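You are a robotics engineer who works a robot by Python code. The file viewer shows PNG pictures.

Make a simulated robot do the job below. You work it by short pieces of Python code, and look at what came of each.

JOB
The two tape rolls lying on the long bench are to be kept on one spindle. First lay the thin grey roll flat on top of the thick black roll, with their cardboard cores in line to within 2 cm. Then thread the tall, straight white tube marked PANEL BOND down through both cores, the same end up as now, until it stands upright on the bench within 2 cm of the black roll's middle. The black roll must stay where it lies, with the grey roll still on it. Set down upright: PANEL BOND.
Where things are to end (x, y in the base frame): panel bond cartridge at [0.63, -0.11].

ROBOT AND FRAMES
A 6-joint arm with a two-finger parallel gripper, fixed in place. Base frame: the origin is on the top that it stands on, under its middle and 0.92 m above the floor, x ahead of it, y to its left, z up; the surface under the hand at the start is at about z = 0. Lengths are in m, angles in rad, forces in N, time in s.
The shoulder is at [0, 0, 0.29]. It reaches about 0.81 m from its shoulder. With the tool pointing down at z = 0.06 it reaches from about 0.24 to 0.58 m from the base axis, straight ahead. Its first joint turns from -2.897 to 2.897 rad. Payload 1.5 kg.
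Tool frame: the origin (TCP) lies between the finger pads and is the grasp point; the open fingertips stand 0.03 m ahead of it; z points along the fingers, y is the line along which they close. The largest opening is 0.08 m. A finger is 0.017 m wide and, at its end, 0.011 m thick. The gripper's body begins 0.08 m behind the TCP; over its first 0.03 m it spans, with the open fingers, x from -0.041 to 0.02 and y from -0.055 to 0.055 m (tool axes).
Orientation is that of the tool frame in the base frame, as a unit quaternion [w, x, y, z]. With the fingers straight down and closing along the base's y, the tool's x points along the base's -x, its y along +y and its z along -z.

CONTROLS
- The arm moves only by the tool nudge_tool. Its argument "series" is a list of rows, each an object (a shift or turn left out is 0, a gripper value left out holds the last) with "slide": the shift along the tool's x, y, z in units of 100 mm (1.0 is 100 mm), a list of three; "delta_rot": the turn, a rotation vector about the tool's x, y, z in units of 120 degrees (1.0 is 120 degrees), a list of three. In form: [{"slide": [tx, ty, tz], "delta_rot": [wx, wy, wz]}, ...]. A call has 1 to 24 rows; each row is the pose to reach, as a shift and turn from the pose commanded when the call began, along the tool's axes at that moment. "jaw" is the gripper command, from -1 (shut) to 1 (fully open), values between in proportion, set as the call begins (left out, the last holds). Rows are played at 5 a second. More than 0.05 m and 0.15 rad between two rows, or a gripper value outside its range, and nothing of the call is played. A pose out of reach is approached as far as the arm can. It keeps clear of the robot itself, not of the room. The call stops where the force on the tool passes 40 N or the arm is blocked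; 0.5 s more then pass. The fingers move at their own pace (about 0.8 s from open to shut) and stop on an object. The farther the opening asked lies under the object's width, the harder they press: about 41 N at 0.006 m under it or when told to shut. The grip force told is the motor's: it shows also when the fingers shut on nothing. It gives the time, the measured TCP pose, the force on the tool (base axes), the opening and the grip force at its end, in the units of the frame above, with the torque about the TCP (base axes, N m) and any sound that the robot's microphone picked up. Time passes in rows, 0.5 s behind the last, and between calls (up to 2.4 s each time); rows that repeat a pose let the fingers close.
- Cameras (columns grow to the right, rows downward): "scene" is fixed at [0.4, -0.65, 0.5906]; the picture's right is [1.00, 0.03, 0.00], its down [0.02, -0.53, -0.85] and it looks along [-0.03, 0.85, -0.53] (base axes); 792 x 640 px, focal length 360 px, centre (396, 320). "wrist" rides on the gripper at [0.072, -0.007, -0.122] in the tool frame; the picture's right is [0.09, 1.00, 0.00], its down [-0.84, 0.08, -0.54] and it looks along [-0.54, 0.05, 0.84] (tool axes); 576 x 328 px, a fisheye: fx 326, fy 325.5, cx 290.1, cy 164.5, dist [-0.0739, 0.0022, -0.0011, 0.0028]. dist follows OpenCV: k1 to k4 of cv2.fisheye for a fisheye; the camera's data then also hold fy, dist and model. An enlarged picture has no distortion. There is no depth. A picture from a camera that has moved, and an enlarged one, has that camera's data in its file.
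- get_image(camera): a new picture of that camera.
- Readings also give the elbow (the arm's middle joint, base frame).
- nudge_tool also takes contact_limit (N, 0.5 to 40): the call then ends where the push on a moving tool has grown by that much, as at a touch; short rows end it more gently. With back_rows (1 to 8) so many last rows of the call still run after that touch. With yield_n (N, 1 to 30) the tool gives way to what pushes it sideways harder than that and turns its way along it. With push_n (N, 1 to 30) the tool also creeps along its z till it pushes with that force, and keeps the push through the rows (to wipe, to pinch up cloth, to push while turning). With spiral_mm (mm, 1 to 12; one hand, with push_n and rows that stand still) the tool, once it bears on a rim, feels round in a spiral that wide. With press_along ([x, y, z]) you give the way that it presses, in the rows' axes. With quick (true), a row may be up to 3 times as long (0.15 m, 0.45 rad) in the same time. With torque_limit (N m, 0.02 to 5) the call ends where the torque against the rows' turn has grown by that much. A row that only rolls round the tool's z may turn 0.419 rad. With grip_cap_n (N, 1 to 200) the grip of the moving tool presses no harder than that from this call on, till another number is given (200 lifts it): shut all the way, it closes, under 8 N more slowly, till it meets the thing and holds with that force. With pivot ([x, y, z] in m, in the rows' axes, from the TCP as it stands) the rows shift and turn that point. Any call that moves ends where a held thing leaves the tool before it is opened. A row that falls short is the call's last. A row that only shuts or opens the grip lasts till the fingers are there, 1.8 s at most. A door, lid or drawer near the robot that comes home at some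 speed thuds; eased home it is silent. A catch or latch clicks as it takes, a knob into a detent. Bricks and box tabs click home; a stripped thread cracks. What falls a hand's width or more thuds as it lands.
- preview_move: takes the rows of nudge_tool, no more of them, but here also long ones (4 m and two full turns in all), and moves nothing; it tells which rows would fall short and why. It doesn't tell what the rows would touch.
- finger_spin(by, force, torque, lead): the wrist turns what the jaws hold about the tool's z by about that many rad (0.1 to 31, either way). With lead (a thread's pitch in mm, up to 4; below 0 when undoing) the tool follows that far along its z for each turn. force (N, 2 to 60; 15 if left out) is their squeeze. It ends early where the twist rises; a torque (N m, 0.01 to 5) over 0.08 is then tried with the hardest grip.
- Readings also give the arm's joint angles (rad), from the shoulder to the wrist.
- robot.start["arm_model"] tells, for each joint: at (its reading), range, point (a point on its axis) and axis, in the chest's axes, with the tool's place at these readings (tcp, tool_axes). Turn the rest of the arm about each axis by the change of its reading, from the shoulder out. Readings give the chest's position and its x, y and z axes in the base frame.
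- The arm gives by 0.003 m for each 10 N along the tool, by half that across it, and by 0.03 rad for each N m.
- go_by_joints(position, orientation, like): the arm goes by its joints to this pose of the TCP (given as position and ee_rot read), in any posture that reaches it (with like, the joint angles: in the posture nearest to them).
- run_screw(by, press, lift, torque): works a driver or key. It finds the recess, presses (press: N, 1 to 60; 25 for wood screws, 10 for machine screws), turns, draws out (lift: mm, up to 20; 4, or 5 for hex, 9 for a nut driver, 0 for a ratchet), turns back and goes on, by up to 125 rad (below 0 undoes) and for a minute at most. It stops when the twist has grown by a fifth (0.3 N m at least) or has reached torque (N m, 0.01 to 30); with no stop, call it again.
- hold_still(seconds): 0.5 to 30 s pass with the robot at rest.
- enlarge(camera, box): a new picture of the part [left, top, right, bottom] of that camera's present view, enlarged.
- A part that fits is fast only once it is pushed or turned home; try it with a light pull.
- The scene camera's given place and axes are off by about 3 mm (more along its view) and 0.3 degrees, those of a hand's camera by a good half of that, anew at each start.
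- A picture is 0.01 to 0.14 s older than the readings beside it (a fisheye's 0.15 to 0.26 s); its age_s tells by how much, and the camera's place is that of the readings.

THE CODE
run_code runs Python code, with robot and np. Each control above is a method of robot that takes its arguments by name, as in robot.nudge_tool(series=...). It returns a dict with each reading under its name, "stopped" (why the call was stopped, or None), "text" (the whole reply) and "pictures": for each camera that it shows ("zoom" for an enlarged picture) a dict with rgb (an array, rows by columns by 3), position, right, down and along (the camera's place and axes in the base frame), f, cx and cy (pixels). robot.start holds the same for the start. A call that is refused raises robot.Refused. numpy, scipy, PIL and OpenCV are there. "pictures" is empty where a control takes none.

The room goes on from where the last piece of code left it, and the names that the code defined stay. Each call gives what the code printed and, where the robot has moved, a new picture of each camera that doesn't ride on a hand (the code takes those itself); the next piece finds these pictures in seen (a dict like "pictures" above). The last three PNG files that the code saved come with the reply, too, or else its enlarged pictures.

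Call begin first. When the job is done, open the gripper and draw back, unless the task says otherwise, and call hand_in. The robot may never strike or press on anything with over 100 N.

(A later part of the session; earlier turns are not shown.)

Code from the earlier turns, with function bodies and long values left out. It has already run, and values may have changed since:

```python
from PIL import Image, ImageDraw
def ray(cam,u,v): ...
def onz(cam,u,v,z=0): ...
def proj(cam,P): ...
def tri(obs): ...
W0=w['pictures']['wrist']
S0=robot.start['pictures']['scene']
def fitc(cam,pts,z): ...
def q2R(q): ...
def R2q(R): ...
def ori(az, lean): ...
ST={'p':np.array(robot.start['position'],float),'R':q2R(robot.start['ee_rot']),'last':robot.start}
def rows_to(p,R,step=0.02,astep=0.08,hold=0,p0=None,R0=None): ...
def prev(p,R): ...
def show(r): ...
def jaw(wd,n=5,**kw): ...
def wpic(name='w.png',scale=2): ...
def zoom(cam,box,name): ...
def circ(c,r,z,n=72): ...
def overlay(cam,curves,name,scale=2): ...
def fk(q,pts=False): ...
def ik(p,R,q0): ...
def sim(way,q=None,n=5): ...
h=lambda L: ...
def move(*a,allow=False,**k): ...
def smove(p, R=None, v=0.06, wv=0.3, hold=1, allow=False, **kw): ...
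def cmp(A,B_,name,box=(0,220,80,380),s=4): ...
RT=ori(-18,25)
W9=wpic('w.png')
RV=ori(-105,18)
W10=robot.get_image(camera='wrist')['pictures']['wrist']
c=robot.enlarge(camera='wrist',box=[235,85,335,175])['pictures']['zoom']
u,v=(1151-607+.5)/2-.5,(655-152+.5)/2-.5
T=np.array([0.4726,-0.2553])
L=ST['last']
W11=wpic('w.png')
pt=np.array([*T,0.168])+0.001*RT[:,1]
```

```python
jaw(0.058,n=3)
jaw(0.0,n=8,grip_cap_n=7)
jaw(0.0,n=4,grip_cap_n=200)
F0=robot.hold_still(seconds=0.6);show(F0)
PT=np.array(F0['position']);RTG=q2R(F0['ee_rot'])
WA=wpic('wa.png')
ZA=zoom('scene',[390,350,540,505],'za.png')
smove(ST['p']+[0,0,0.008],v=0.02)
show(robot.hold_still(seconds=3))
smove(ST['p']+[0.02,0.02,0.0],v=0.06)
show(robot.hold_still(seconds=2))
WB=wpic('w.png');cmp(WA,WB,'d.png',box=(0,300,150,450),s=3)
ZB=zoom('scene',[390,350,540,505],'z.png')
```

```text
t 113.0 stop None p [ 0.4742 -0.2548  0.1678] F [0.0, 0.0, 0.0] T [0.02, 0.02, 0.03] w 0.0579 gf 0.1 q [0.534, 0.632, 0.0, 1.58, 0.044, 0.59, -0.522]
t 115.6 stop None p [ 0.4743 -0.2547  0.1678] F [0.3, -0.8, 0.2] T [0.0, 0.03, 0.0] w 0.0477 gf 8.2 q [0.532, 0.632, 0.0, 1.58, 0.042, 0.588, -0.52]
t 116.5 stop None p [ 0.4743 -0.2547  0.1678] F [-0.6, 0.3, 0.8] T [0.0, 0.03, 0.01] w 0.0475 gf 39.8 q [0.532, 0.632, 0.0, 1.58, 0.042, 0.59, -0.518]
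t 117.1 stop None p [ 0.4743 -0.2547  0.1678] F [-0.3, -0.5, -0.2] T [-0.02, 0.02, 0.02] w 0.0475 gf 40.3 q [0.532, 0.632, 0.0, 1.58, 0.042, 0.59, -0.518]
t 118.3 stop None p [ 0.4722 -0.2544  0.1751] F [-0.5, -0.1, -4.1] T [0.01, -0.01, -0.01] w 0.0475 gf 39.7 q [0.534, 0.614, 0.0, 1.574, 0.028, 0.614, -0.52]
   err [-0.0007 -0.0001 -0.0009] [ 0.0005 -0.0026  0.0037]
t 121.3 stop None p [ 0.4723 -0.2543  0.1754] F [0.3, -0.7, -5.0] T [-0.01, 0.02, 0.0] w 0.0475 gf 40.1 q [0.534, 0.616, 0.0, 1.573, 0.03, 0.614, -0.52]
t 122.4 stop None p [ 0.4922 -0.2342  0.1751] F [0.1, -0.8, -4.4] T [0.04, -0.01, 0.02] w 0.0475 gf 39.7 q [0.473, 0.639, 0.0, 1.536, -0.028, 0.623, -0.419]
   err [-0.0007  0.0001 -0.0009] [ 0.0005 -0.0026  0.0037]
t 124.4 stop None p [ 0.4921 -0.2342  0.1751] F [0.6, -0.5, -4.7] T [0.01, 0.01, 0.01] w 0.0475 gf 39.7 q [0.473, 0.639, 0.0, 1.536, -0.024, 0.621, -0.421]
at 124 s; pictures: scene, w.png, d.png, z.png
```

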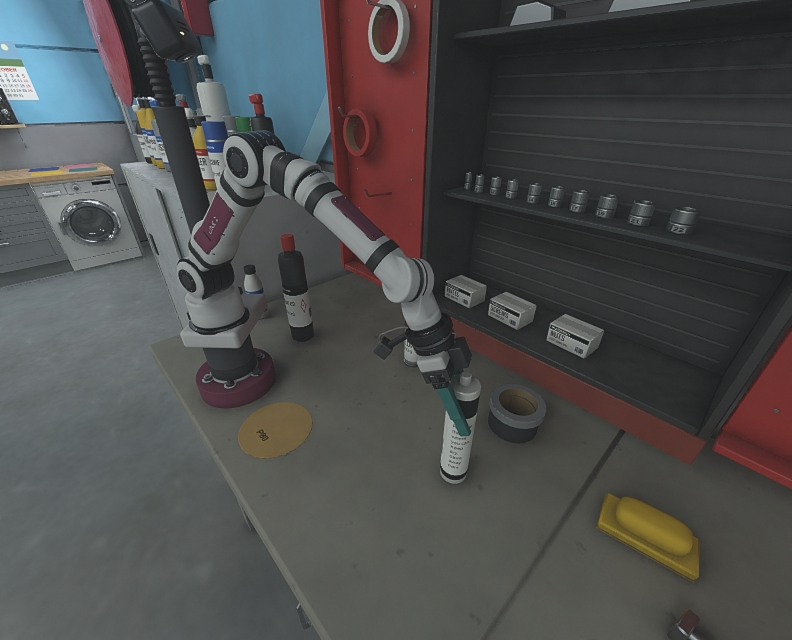

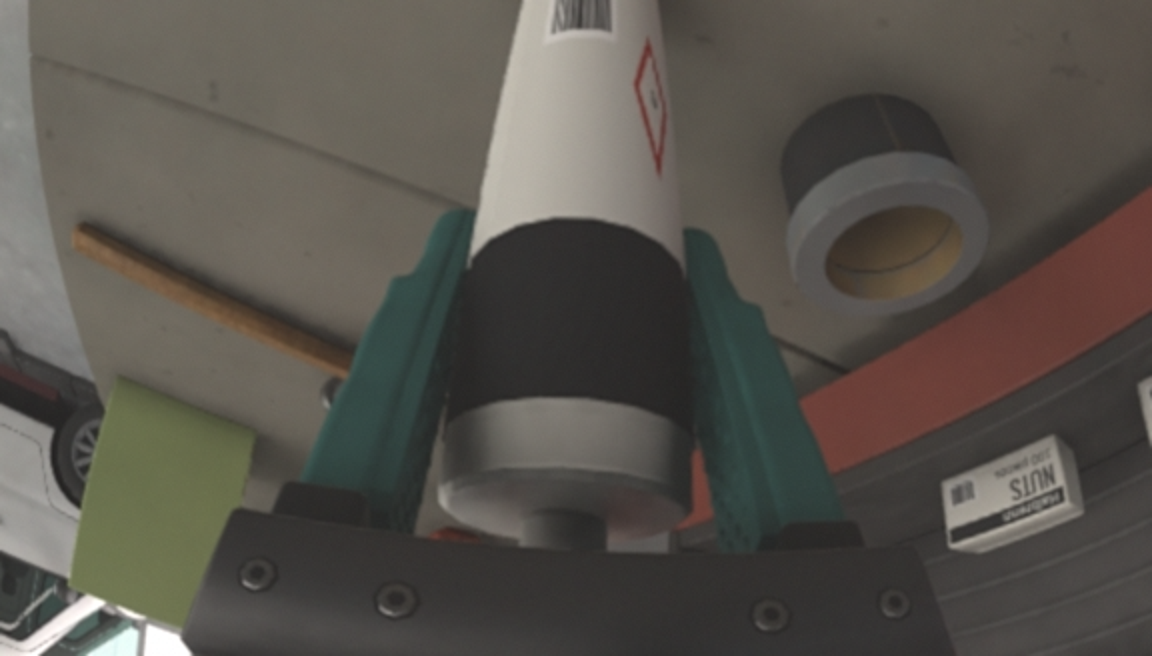

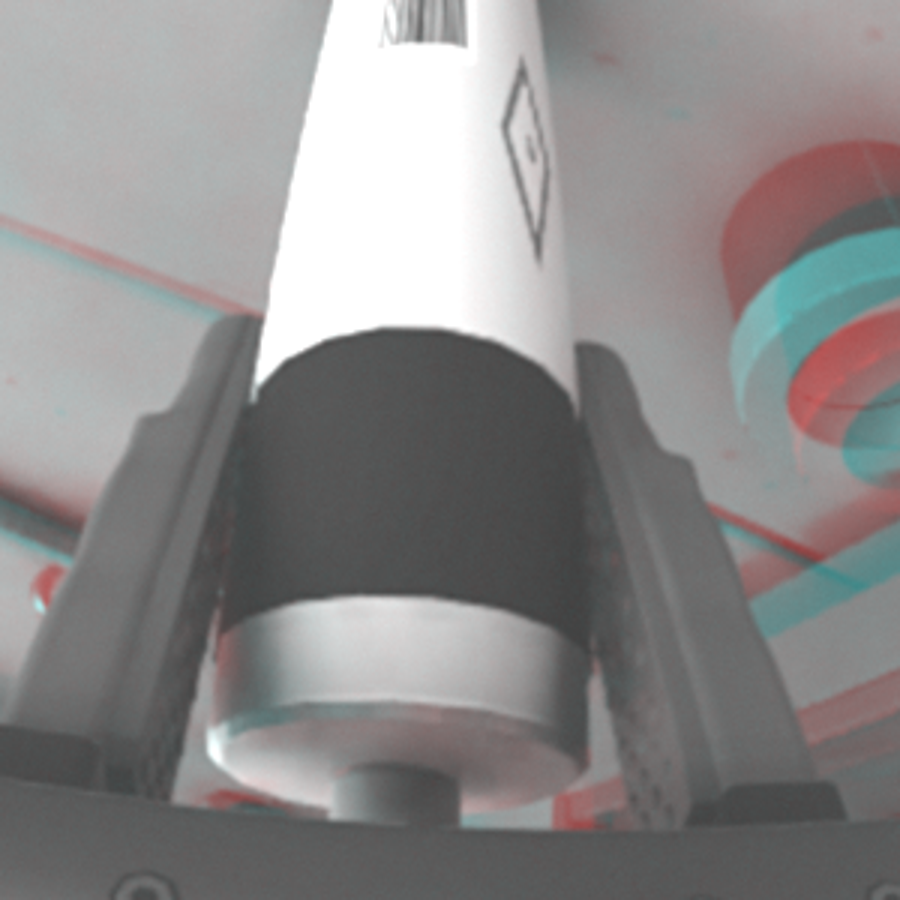

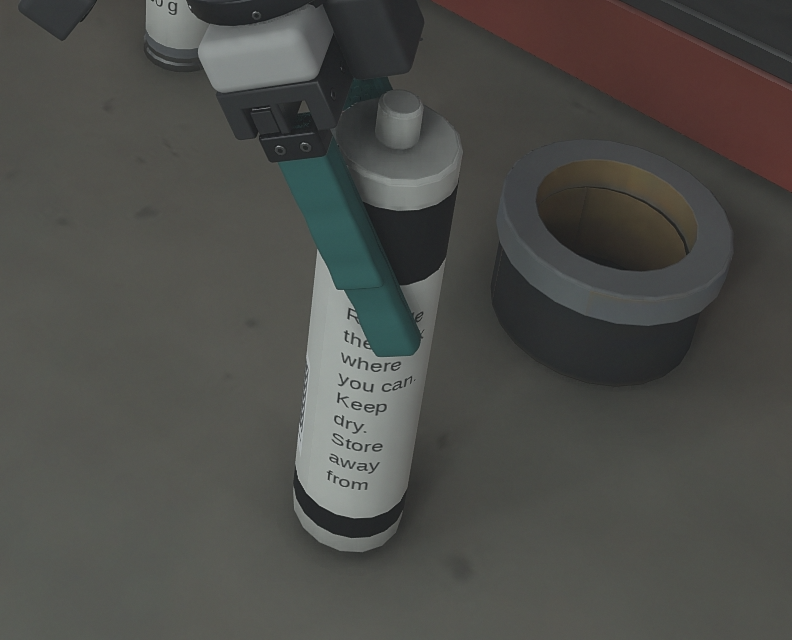

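```python
OT=PT[:2]-T;print(OT)
B=np.array([0.630,-0.1118])
dirn=(B-T)/np.linalg.norm(B-T)
stage=B-0.105*dirn
smove([*(stage+OT),0.178],RT,v=0.045)
smove([*(stage+OT),PT[2]+0.067+0.014],RT,v=0.035)
WB=wpic('w.png');print('change in hand',np.abs(WA['rgb'].astype(float)-WB['rgb'])[20:250,260:320].mean())
smove([*(B+OT),PT[2]+0.067+0.014],RT,v=0.04,hold=2)
L=robot.hold_still(seconds=1);show(L)
WB=wpic('w.png');cmp(WA,WB,'d.png',box=(0,300,150,450),s=3)
ZB=zoom('scene',[475,355,565,450],'z.png')
c=np.array(L['position'][:2])-OT;zb=L['position'][2]-PT[2]
overlay(ZB,[circ(c,0.024,zb),circ(B,0.038,0.066)],'z.png',scale=1)
```

```text
[0.0017 0.0006]
t 127.7 stop None p [ 0.5532 -0.1821  0.1774] F [0.1, 0.1, -3.7] T [-0.02, -0.01, -0.01] w 0.0475 gf 40.3 q [0.319, 0.75, 0.0, 1.318, -0.185, 0.737, -0.202]
   err [-0.0009 -0.0002 -0.0006] [ 0.0005 -0.0026  0.0037]
t 131.6 stop None p [ 0.5525 -0.1826  0.2493] F [1.3, 0.5, -4.3] T [0.02, 0.01, 0.02] w 0.0475 gf 39.5 q [0.319, 0.672, 0.0, 1.197, -0.255, 0.974, -0.269]
   err [-0.0016 -0.0007  0.0005] [ 0.0005 -0.0026  0.0037]
change in hand 5.299396135265701
t 136.3 stop None p [ 0.6319 -0.1115  0.2472] F [-0.3, 1.2, -4.5] T [-0.02, 0.05, -0.02] w 0.0475 gf 39.9 q [0.152, 0.981, 0.0, 0.625, -0.44, 1.299, -0.182]
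   err [ 0.0002 -0.0003 -0.0016] [ 0.0005 -0.0026  0.0037]
t 137.3 stop None p [ 0.6319 -0.1116  0.2473] F [-0.6, 0.1, -4.3] T [-0.01, 0.01, -0.03] w 0.0475 gf 40.0 q [0.152, 0.981, 0.0, 0.625, -0.44, 1.299, -0.183]
at 137 s; pictures: scene, w.png, d.png, z.png
```

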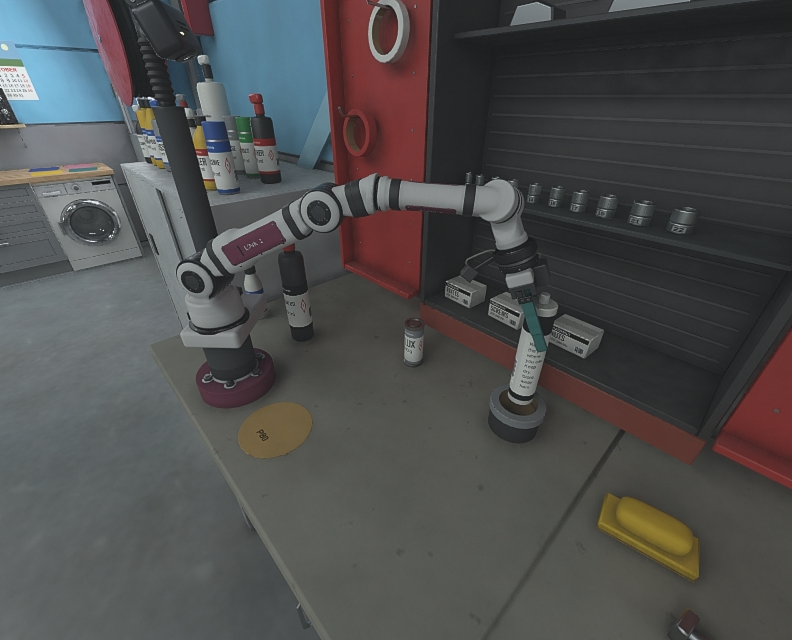

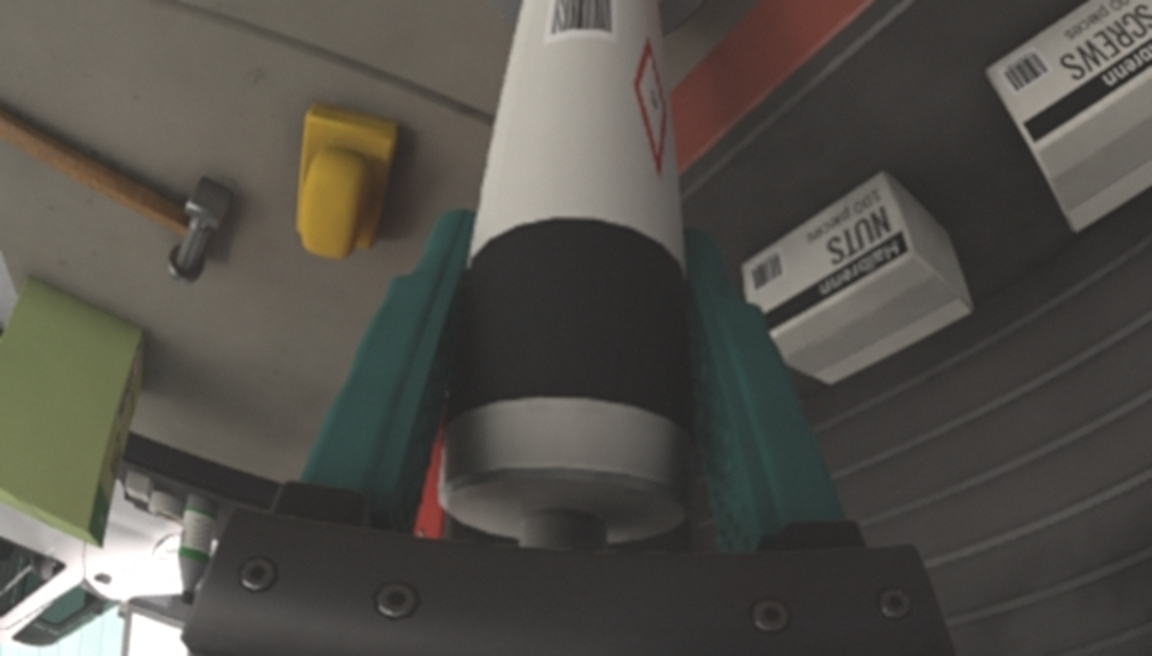

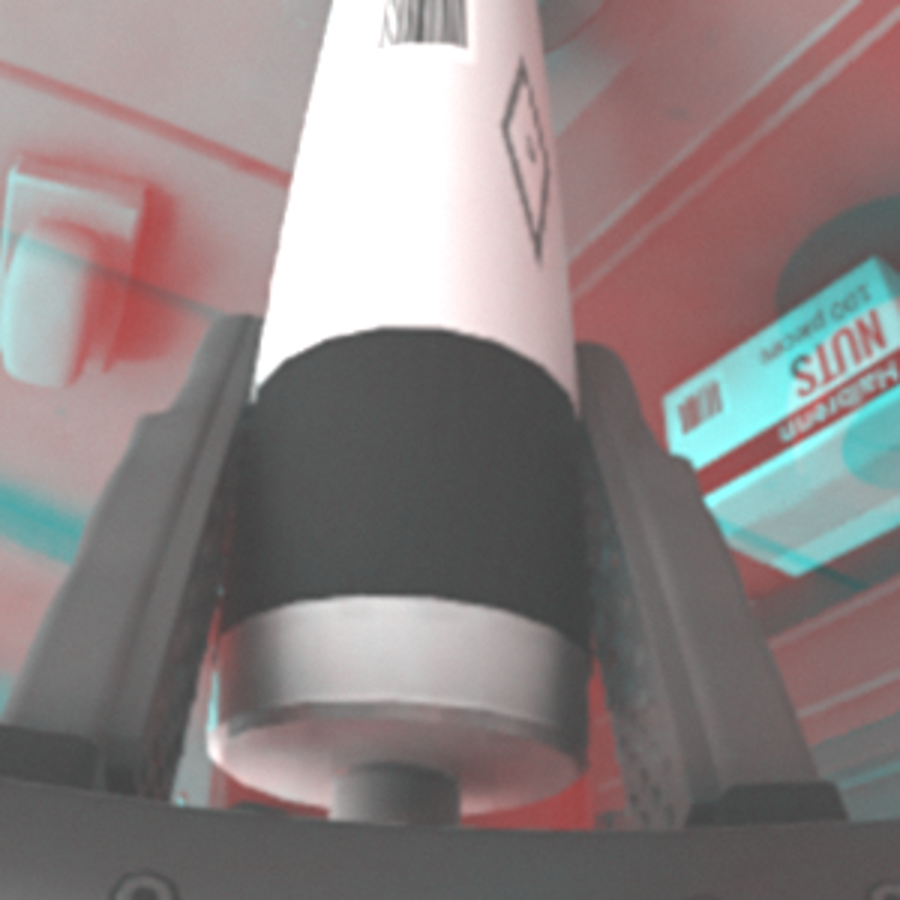

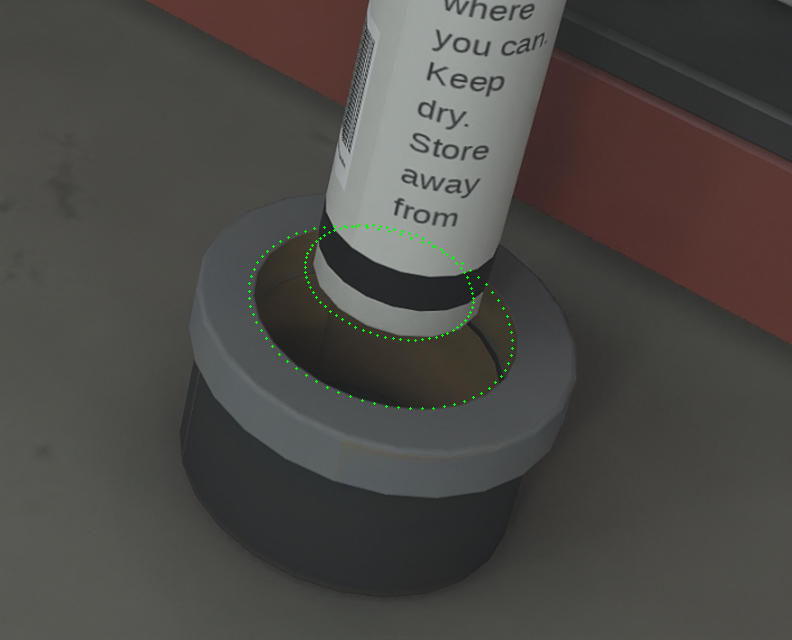

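```python
xy=ST['p'][:2]+[-0.0007,0]
r=move([*xy,PT[2]+0.03],RT,step=0.004,contact_limit=3.5,hold=1)
ZB=zoom('scene',[475,355,565,450],'z0.png')
r=move([*xy,PT[2]+0.005],RT,step=0.004,contact_limit=3.5,hold=1)
r=move([*xy,PT[2]-0.006],RT,step=0.0006,contact_limit=4.5,hold=0,allow=True)
L=robot.hold_still(seconds=1);show(L)
ZB=zoom('scene',[460,310,590,450],'z.png')
```

```text
t 140.3 stop None p [ 0.6296 -0.1122  0.1959] F [0.1, -0.2, -3.8] T [0.02, 0.03, 0.0] w 0.0475 gf 40.4 q [0.152, 0.983, 0.0, 0.805, -0.375, 1.079, -0.094]
   err [-0.0014 -0.001  -0.0019] [ 0.0005 -0.0026  0.0037]
t 142.4 stop None p [ 0.6306 -0.1129  0.1727] F [-0.9, -0.2, -4.7] T [0.02, -0.01, -0.01] w 0.0475 gf 39.8 q [0.154, 1.005, 0.0, 0.85, -0.356, 0.998, -0.063]
   err [-0.0004 -0.0017 -0.0001] [ 0.0005 -0.0026  0.0037]
t 145.6 stop stopped in row 13: the force on the tool changed by as much as was asked; the commanded pose now lies on the row's line, as far along as the tool got p [ 0.6299 -0.1117  0.1677] F [0.2, 0.0, -3.3] T [-0.04, -0.04, -0.01] w 0.0475 gf 39.5 q [0.152, 1.005, 0.0, 0.866, -0.351, 0.977, -0.054]
t: 145.6
position: [0.6299, -0.1117, 0.1677]
ee_rot: [0.215, 0.151, 0.964, -0.033]
force: [0.2, 0.0, -3.3]
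ft_torque: [-0.04, -0.04, -0.01]
width: 0.0475
gripper_force: 39.5
joint angles: [0.152, 1.005, 0.0, 0.866, -0.351, 0.977, -0.054]
elbow: [0.264, -0.0417, 0.4223]
joints allow a turn about the tool's z of: [2.967, -2.967]
chest position: [0.0005, 0.0002, 0.2908]
chest axes: [[1.0, 0.0, -0.0001], [0.0, 1.0, 0.0], [0.0001, 0.0, 1.0]]
stopped in row 13: the force on the tool changed by as much as was asked; the commanded pose now lies on the row's line, as far along as the tool got
t 146.6 stop None p [ 0.63   -0.1117  0.1677] F [0.1, -0.2, -4.1] T [-0.01, 0.03, 0.01] w 0.0475 gf 39.7 q [0.152, 1.005, 0.0, 0.866, -0.353, 0.979, -0.054]
at 147 s; pictures: scene, z0.png, z.png
```

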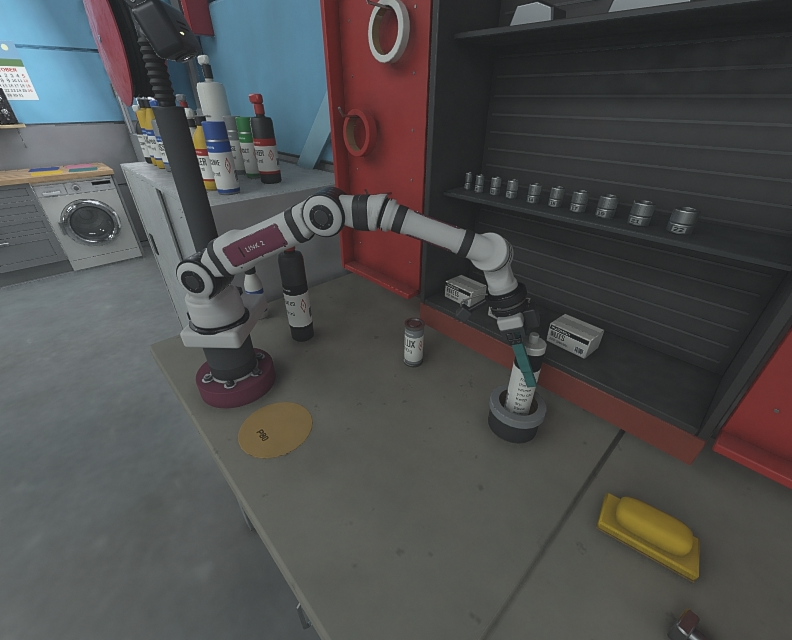

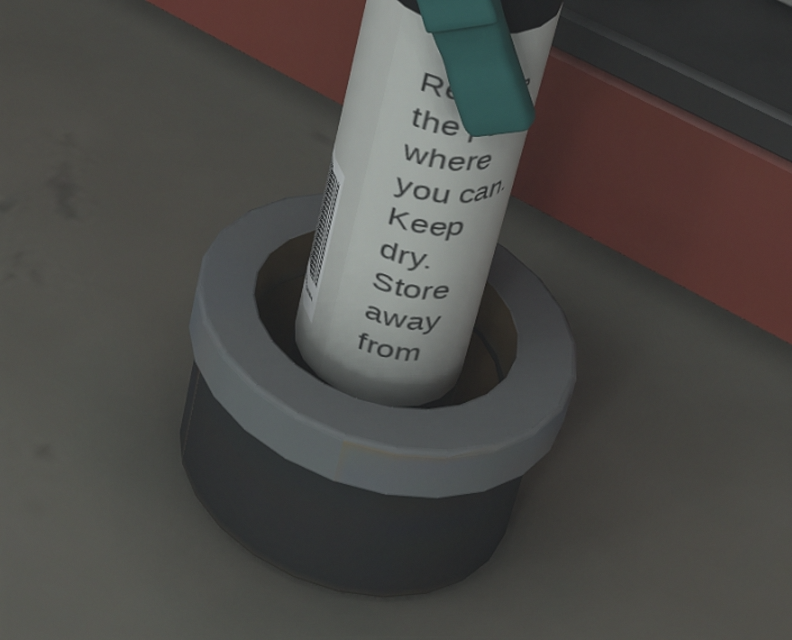

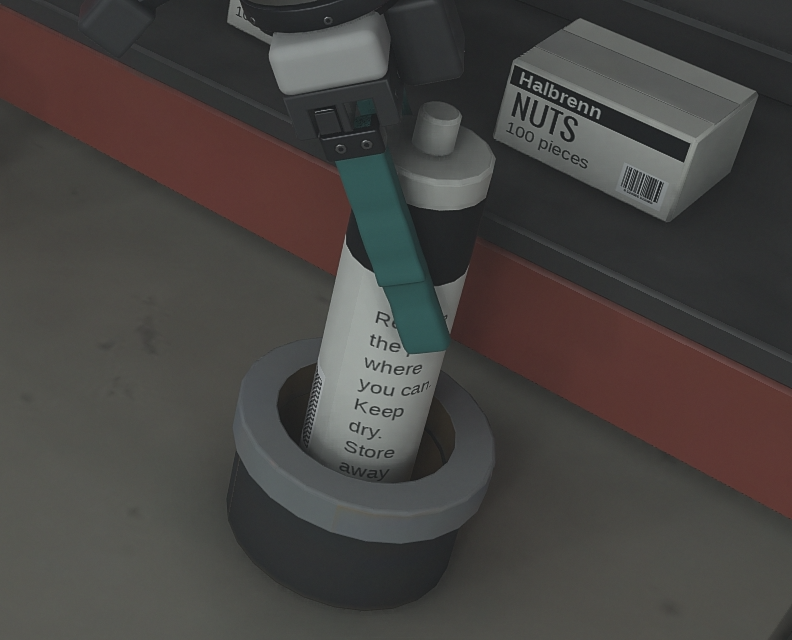

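```python
move(ST['p']+[0,0,-0.0009],ST['R'],hold=2)
L=robot.hold_still(seconds=0.8);show(L)
if L['force'][2]<-2.5:
    move(ST['p']+[0,0,-0.0007],ST['R'],hold=2);L=robot.hold_still(seconds=0.8);show(L)
jaw(0.056,n=4)
jaw(0.08,n=4)
show(robot.hold_still(seconds=1))
wpic('w0.png')
smove(ST['p']-0.125*RT[:,2],RT,v=0.05)
WC=wpic('w.png')
ZC=zoom('scene',[460,310,590,450],'z.png')
```

```text
t 147.2 stop None p [ 0.63   -0.1131  0.1676] F [0.0, 1.5, -0.1] T [0.08, 0.01, -0.02] w 0.0475 gf 39.2 q [0.154, 1.007, 0.0, 0.862, -0.347, 0.981, -0.059]
   err [ 0.0001 -0.0014  0.0008] [ 0.0027  0.0016 -0.0016]
t 148.0 stop None p [ 0.63   -0.1129  0.1676] F [-0.1, 0.8, -0.5] T [0.05, -0.01, -0.03] w 0.0475 gf 39.8 q [0.154, 1.007, 0.0, 0.864, -0.349, 0.979, -0.058]
t 150.2 stop None p [ 0.63   -0.1128  0.1675] F [-0.4, 0.1, 0.6] T [0.03, -0.01, 0.01] w 0.0564 gf 0.1 q [0.154, 1.007, 0.0, 0.864, -0.349, 0.981, -0.056]
t 151.7 stop None p [ 0.63   -0.1128  0.1675] F [-0.4, -0.9, -0.1] T [0.01, -0.01, 0.02] w 0.0799 gf 0.1 q [0.154, 1.007, 0.0, 0.864, -0.349, 0.981, -0.056]
t 152.7 stop None p [ 0.63   -0.1128  0.1675] F [0.1, -0.1, -0.1] T [-0.04, 0.0, -0.03] w 0.0799 gf 0.1 q [0.154, 1.007, 0.0, 0.864, -0.349, 0.981, -0.056]
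t 156.9 stop None p [ 0.5799 -0.0947  0.2804] F [0.8, -0.6, 0.0] T [0.03, 0.02, -0.02] w 0.0799 gf 0.1 q [0.133, 0.693, 0.0, 1.047, -0.408, 1.147, -0.087]
   err [0.0002 0.0007 0.0003] [ 0.0001  0.0034 -0.0089]
at 157 s; pictures: scene, w0.png, w.png, z.png
```

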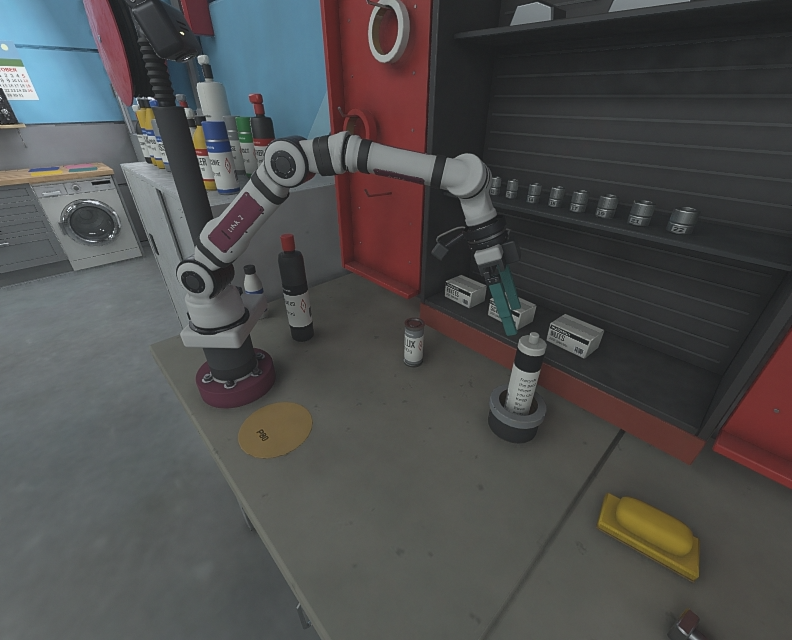

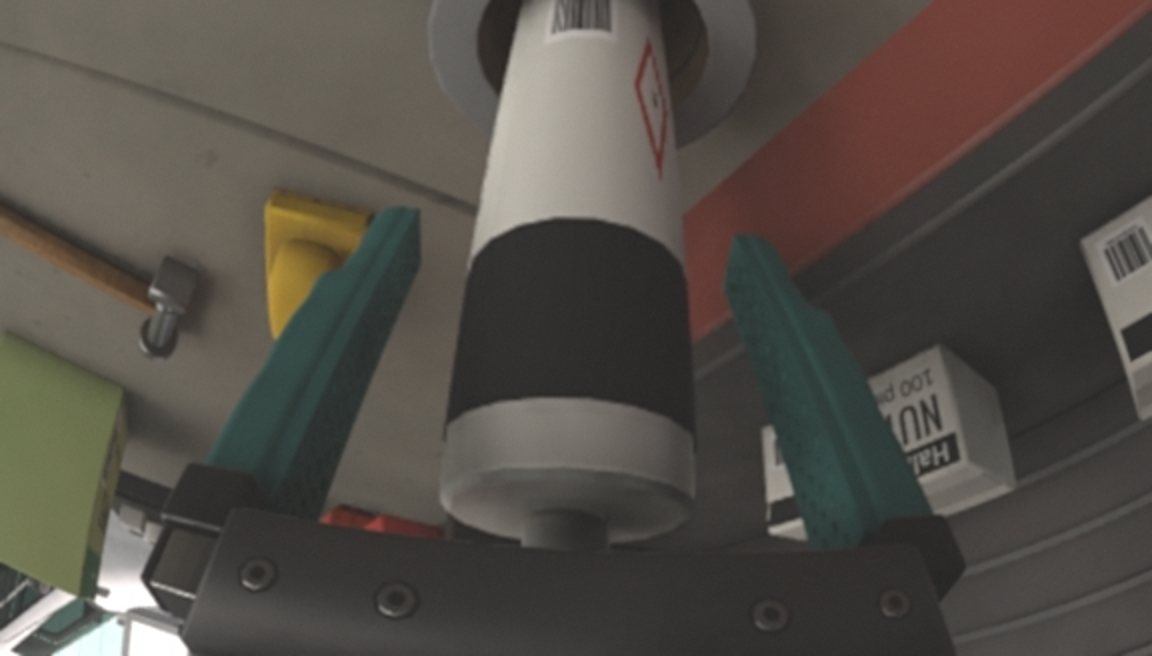

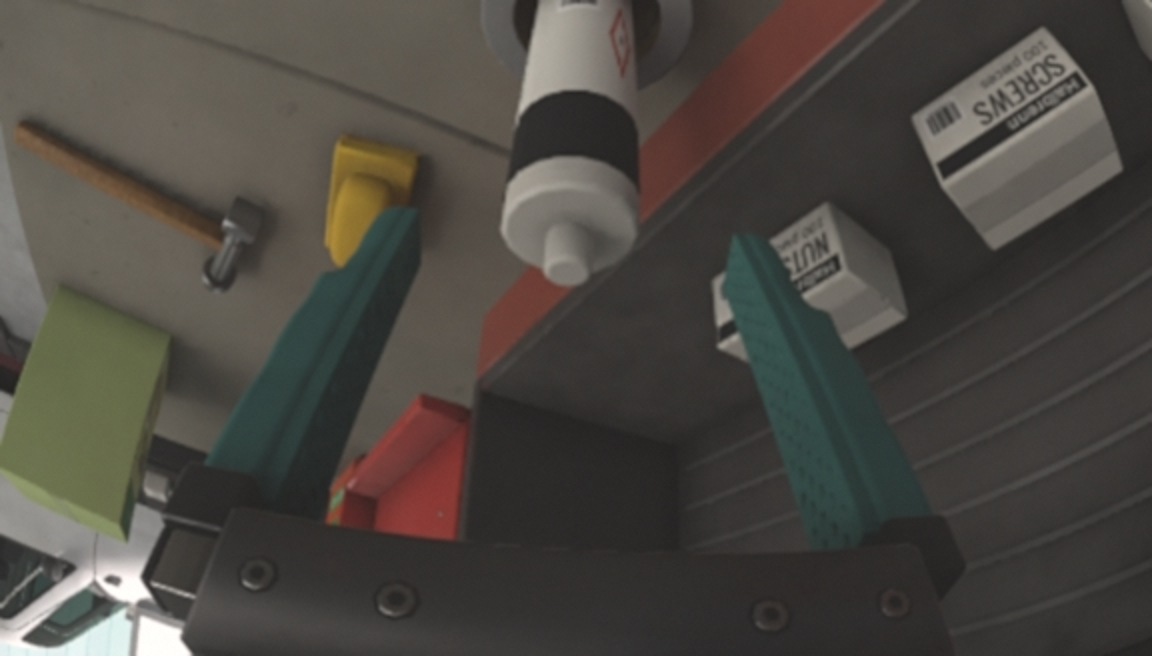

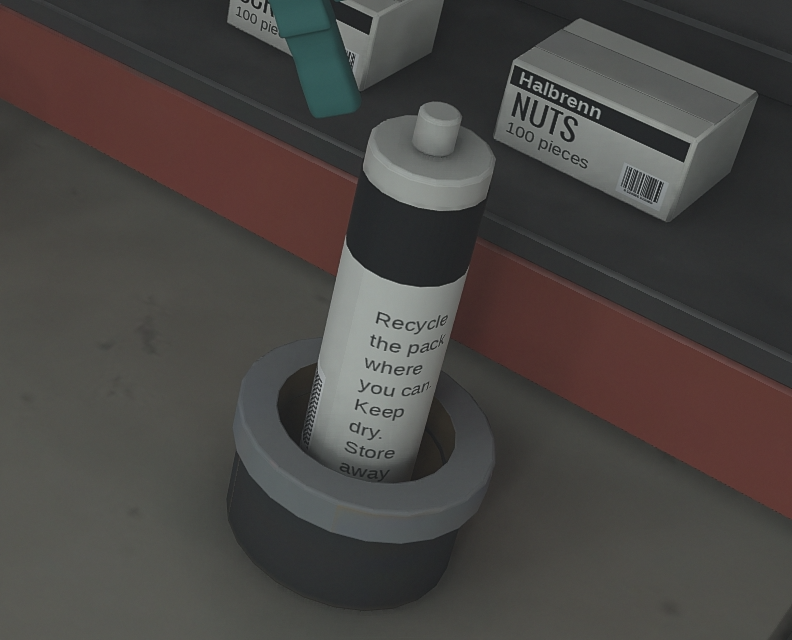

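```python
smove([0.43,-0.09,0.33],ori(-5,8),v=0.1,hold=3)
show(robot.hold_still(seconds=2))
WD=wpic('w.png')
print('tube tip',tri([(ZC,439,112),(WC,(566+.5)/2-.5,(268+.5)/2-.5)]))
gi=[(277,400),(285,378),(318,362),(445,405),(456,435),(448,465),(415,482),(385,484),(335,471),(295,440)]
print('grey',fitc(ZC,gi,0.0665))
print('black foot',fitc(ZC,[(228,510),(240,550),(280,585),(330,606),(370,610),(410,601),(440,578)],0))
ZD=zoom('scene',[460,310,590,450],'z.png')
S1=robot.get_image(camera='scene')['pictures']['scene']
cmp(S0,S1,'d.png',box=(0,640,0,792),s=1)
```

```text
t 160.2 stop None p [ 0.4332 -0.0872  0.33  ] F [0.0, -0.9, 0.0] T [0.02, 0.0, 0.01] w 0.0799 gf 0.1 q [0.206, 0.342, 0.0, 1.368, -0.44, 1.538, -0.565]
   err [0.0032 0.0028 0.    ] [-0.0072  0.0037 -0.0075]
t 162.2 stop None p [ 0.4332 -0.0872  0.33  ] F [0.4, -0.1, 0.2] T [0.01, 0.01, -0.03] w 0.0799 gf 0.1 q [0.206, 0.342, 0.0, 1.368, -0.44, 1.538, -0.565]
tube tip (array([ 0.6296, -0.1139,  0.2307]), [np.float64(0.0006606134069242821), np.float64(0.0006606134069241956)])
grey (array([ 0.6318, -0.1122,  0.0383]), np.float64(0.001066700442718213))
black foot (array([ 0.6291, -0.1127,  0.0491]), np.float64(0.0008645791350821719))
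at 162 s; pictures: scene, w.png, z.png, d.png
```

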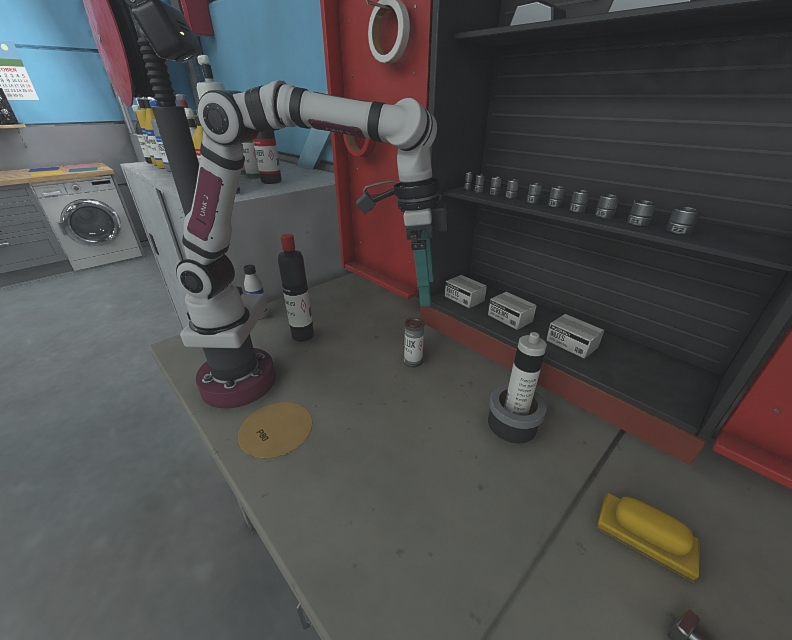

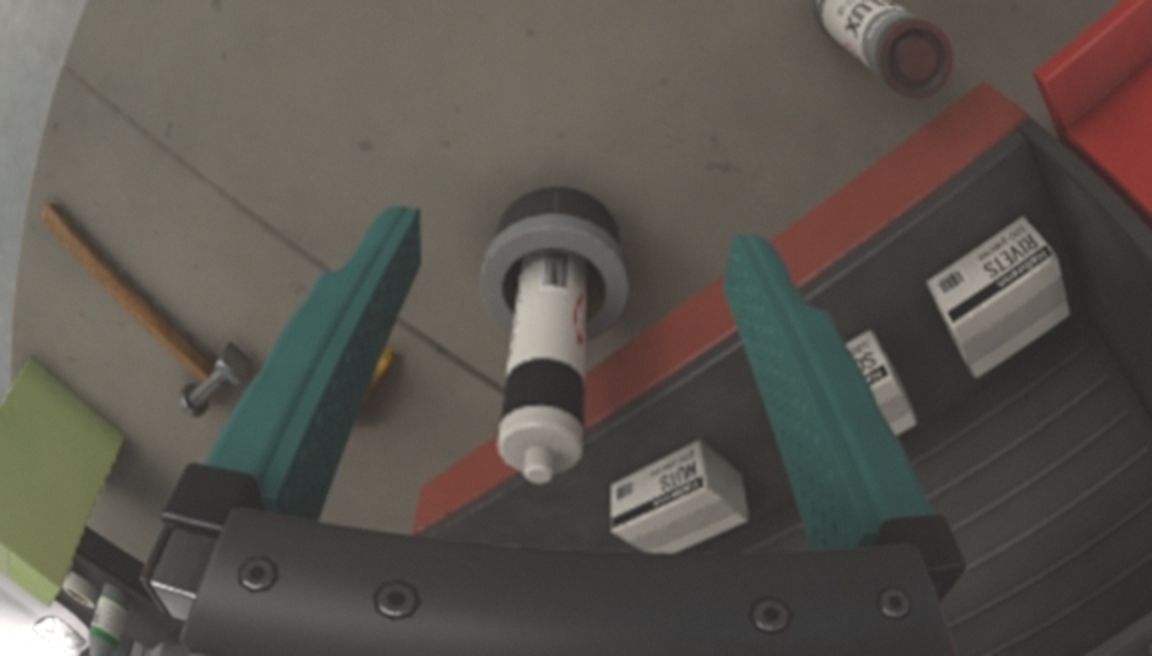

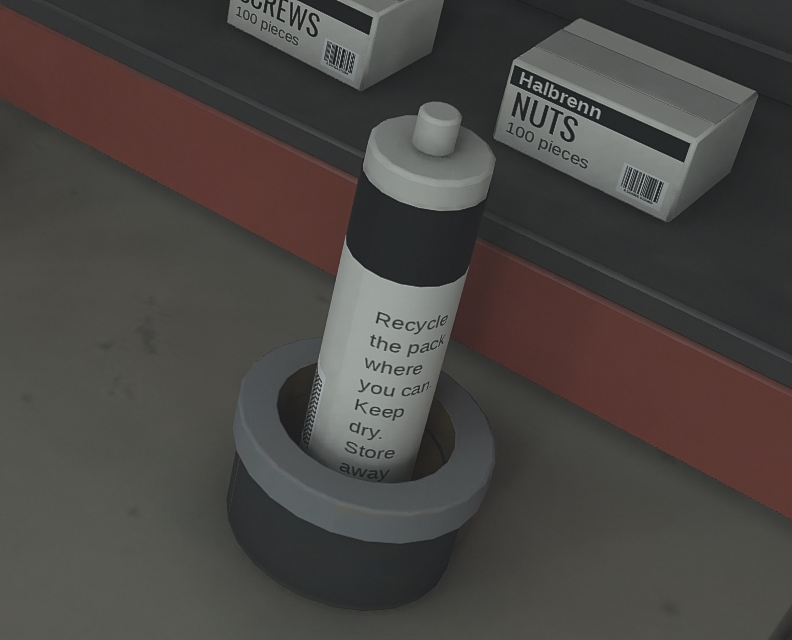

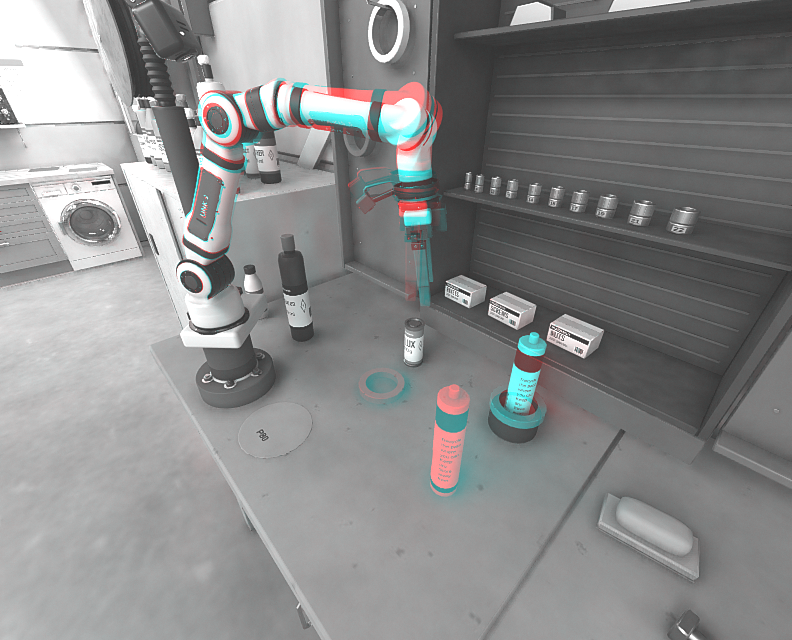

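Request:
hand_in()

```text
Handed in.
```

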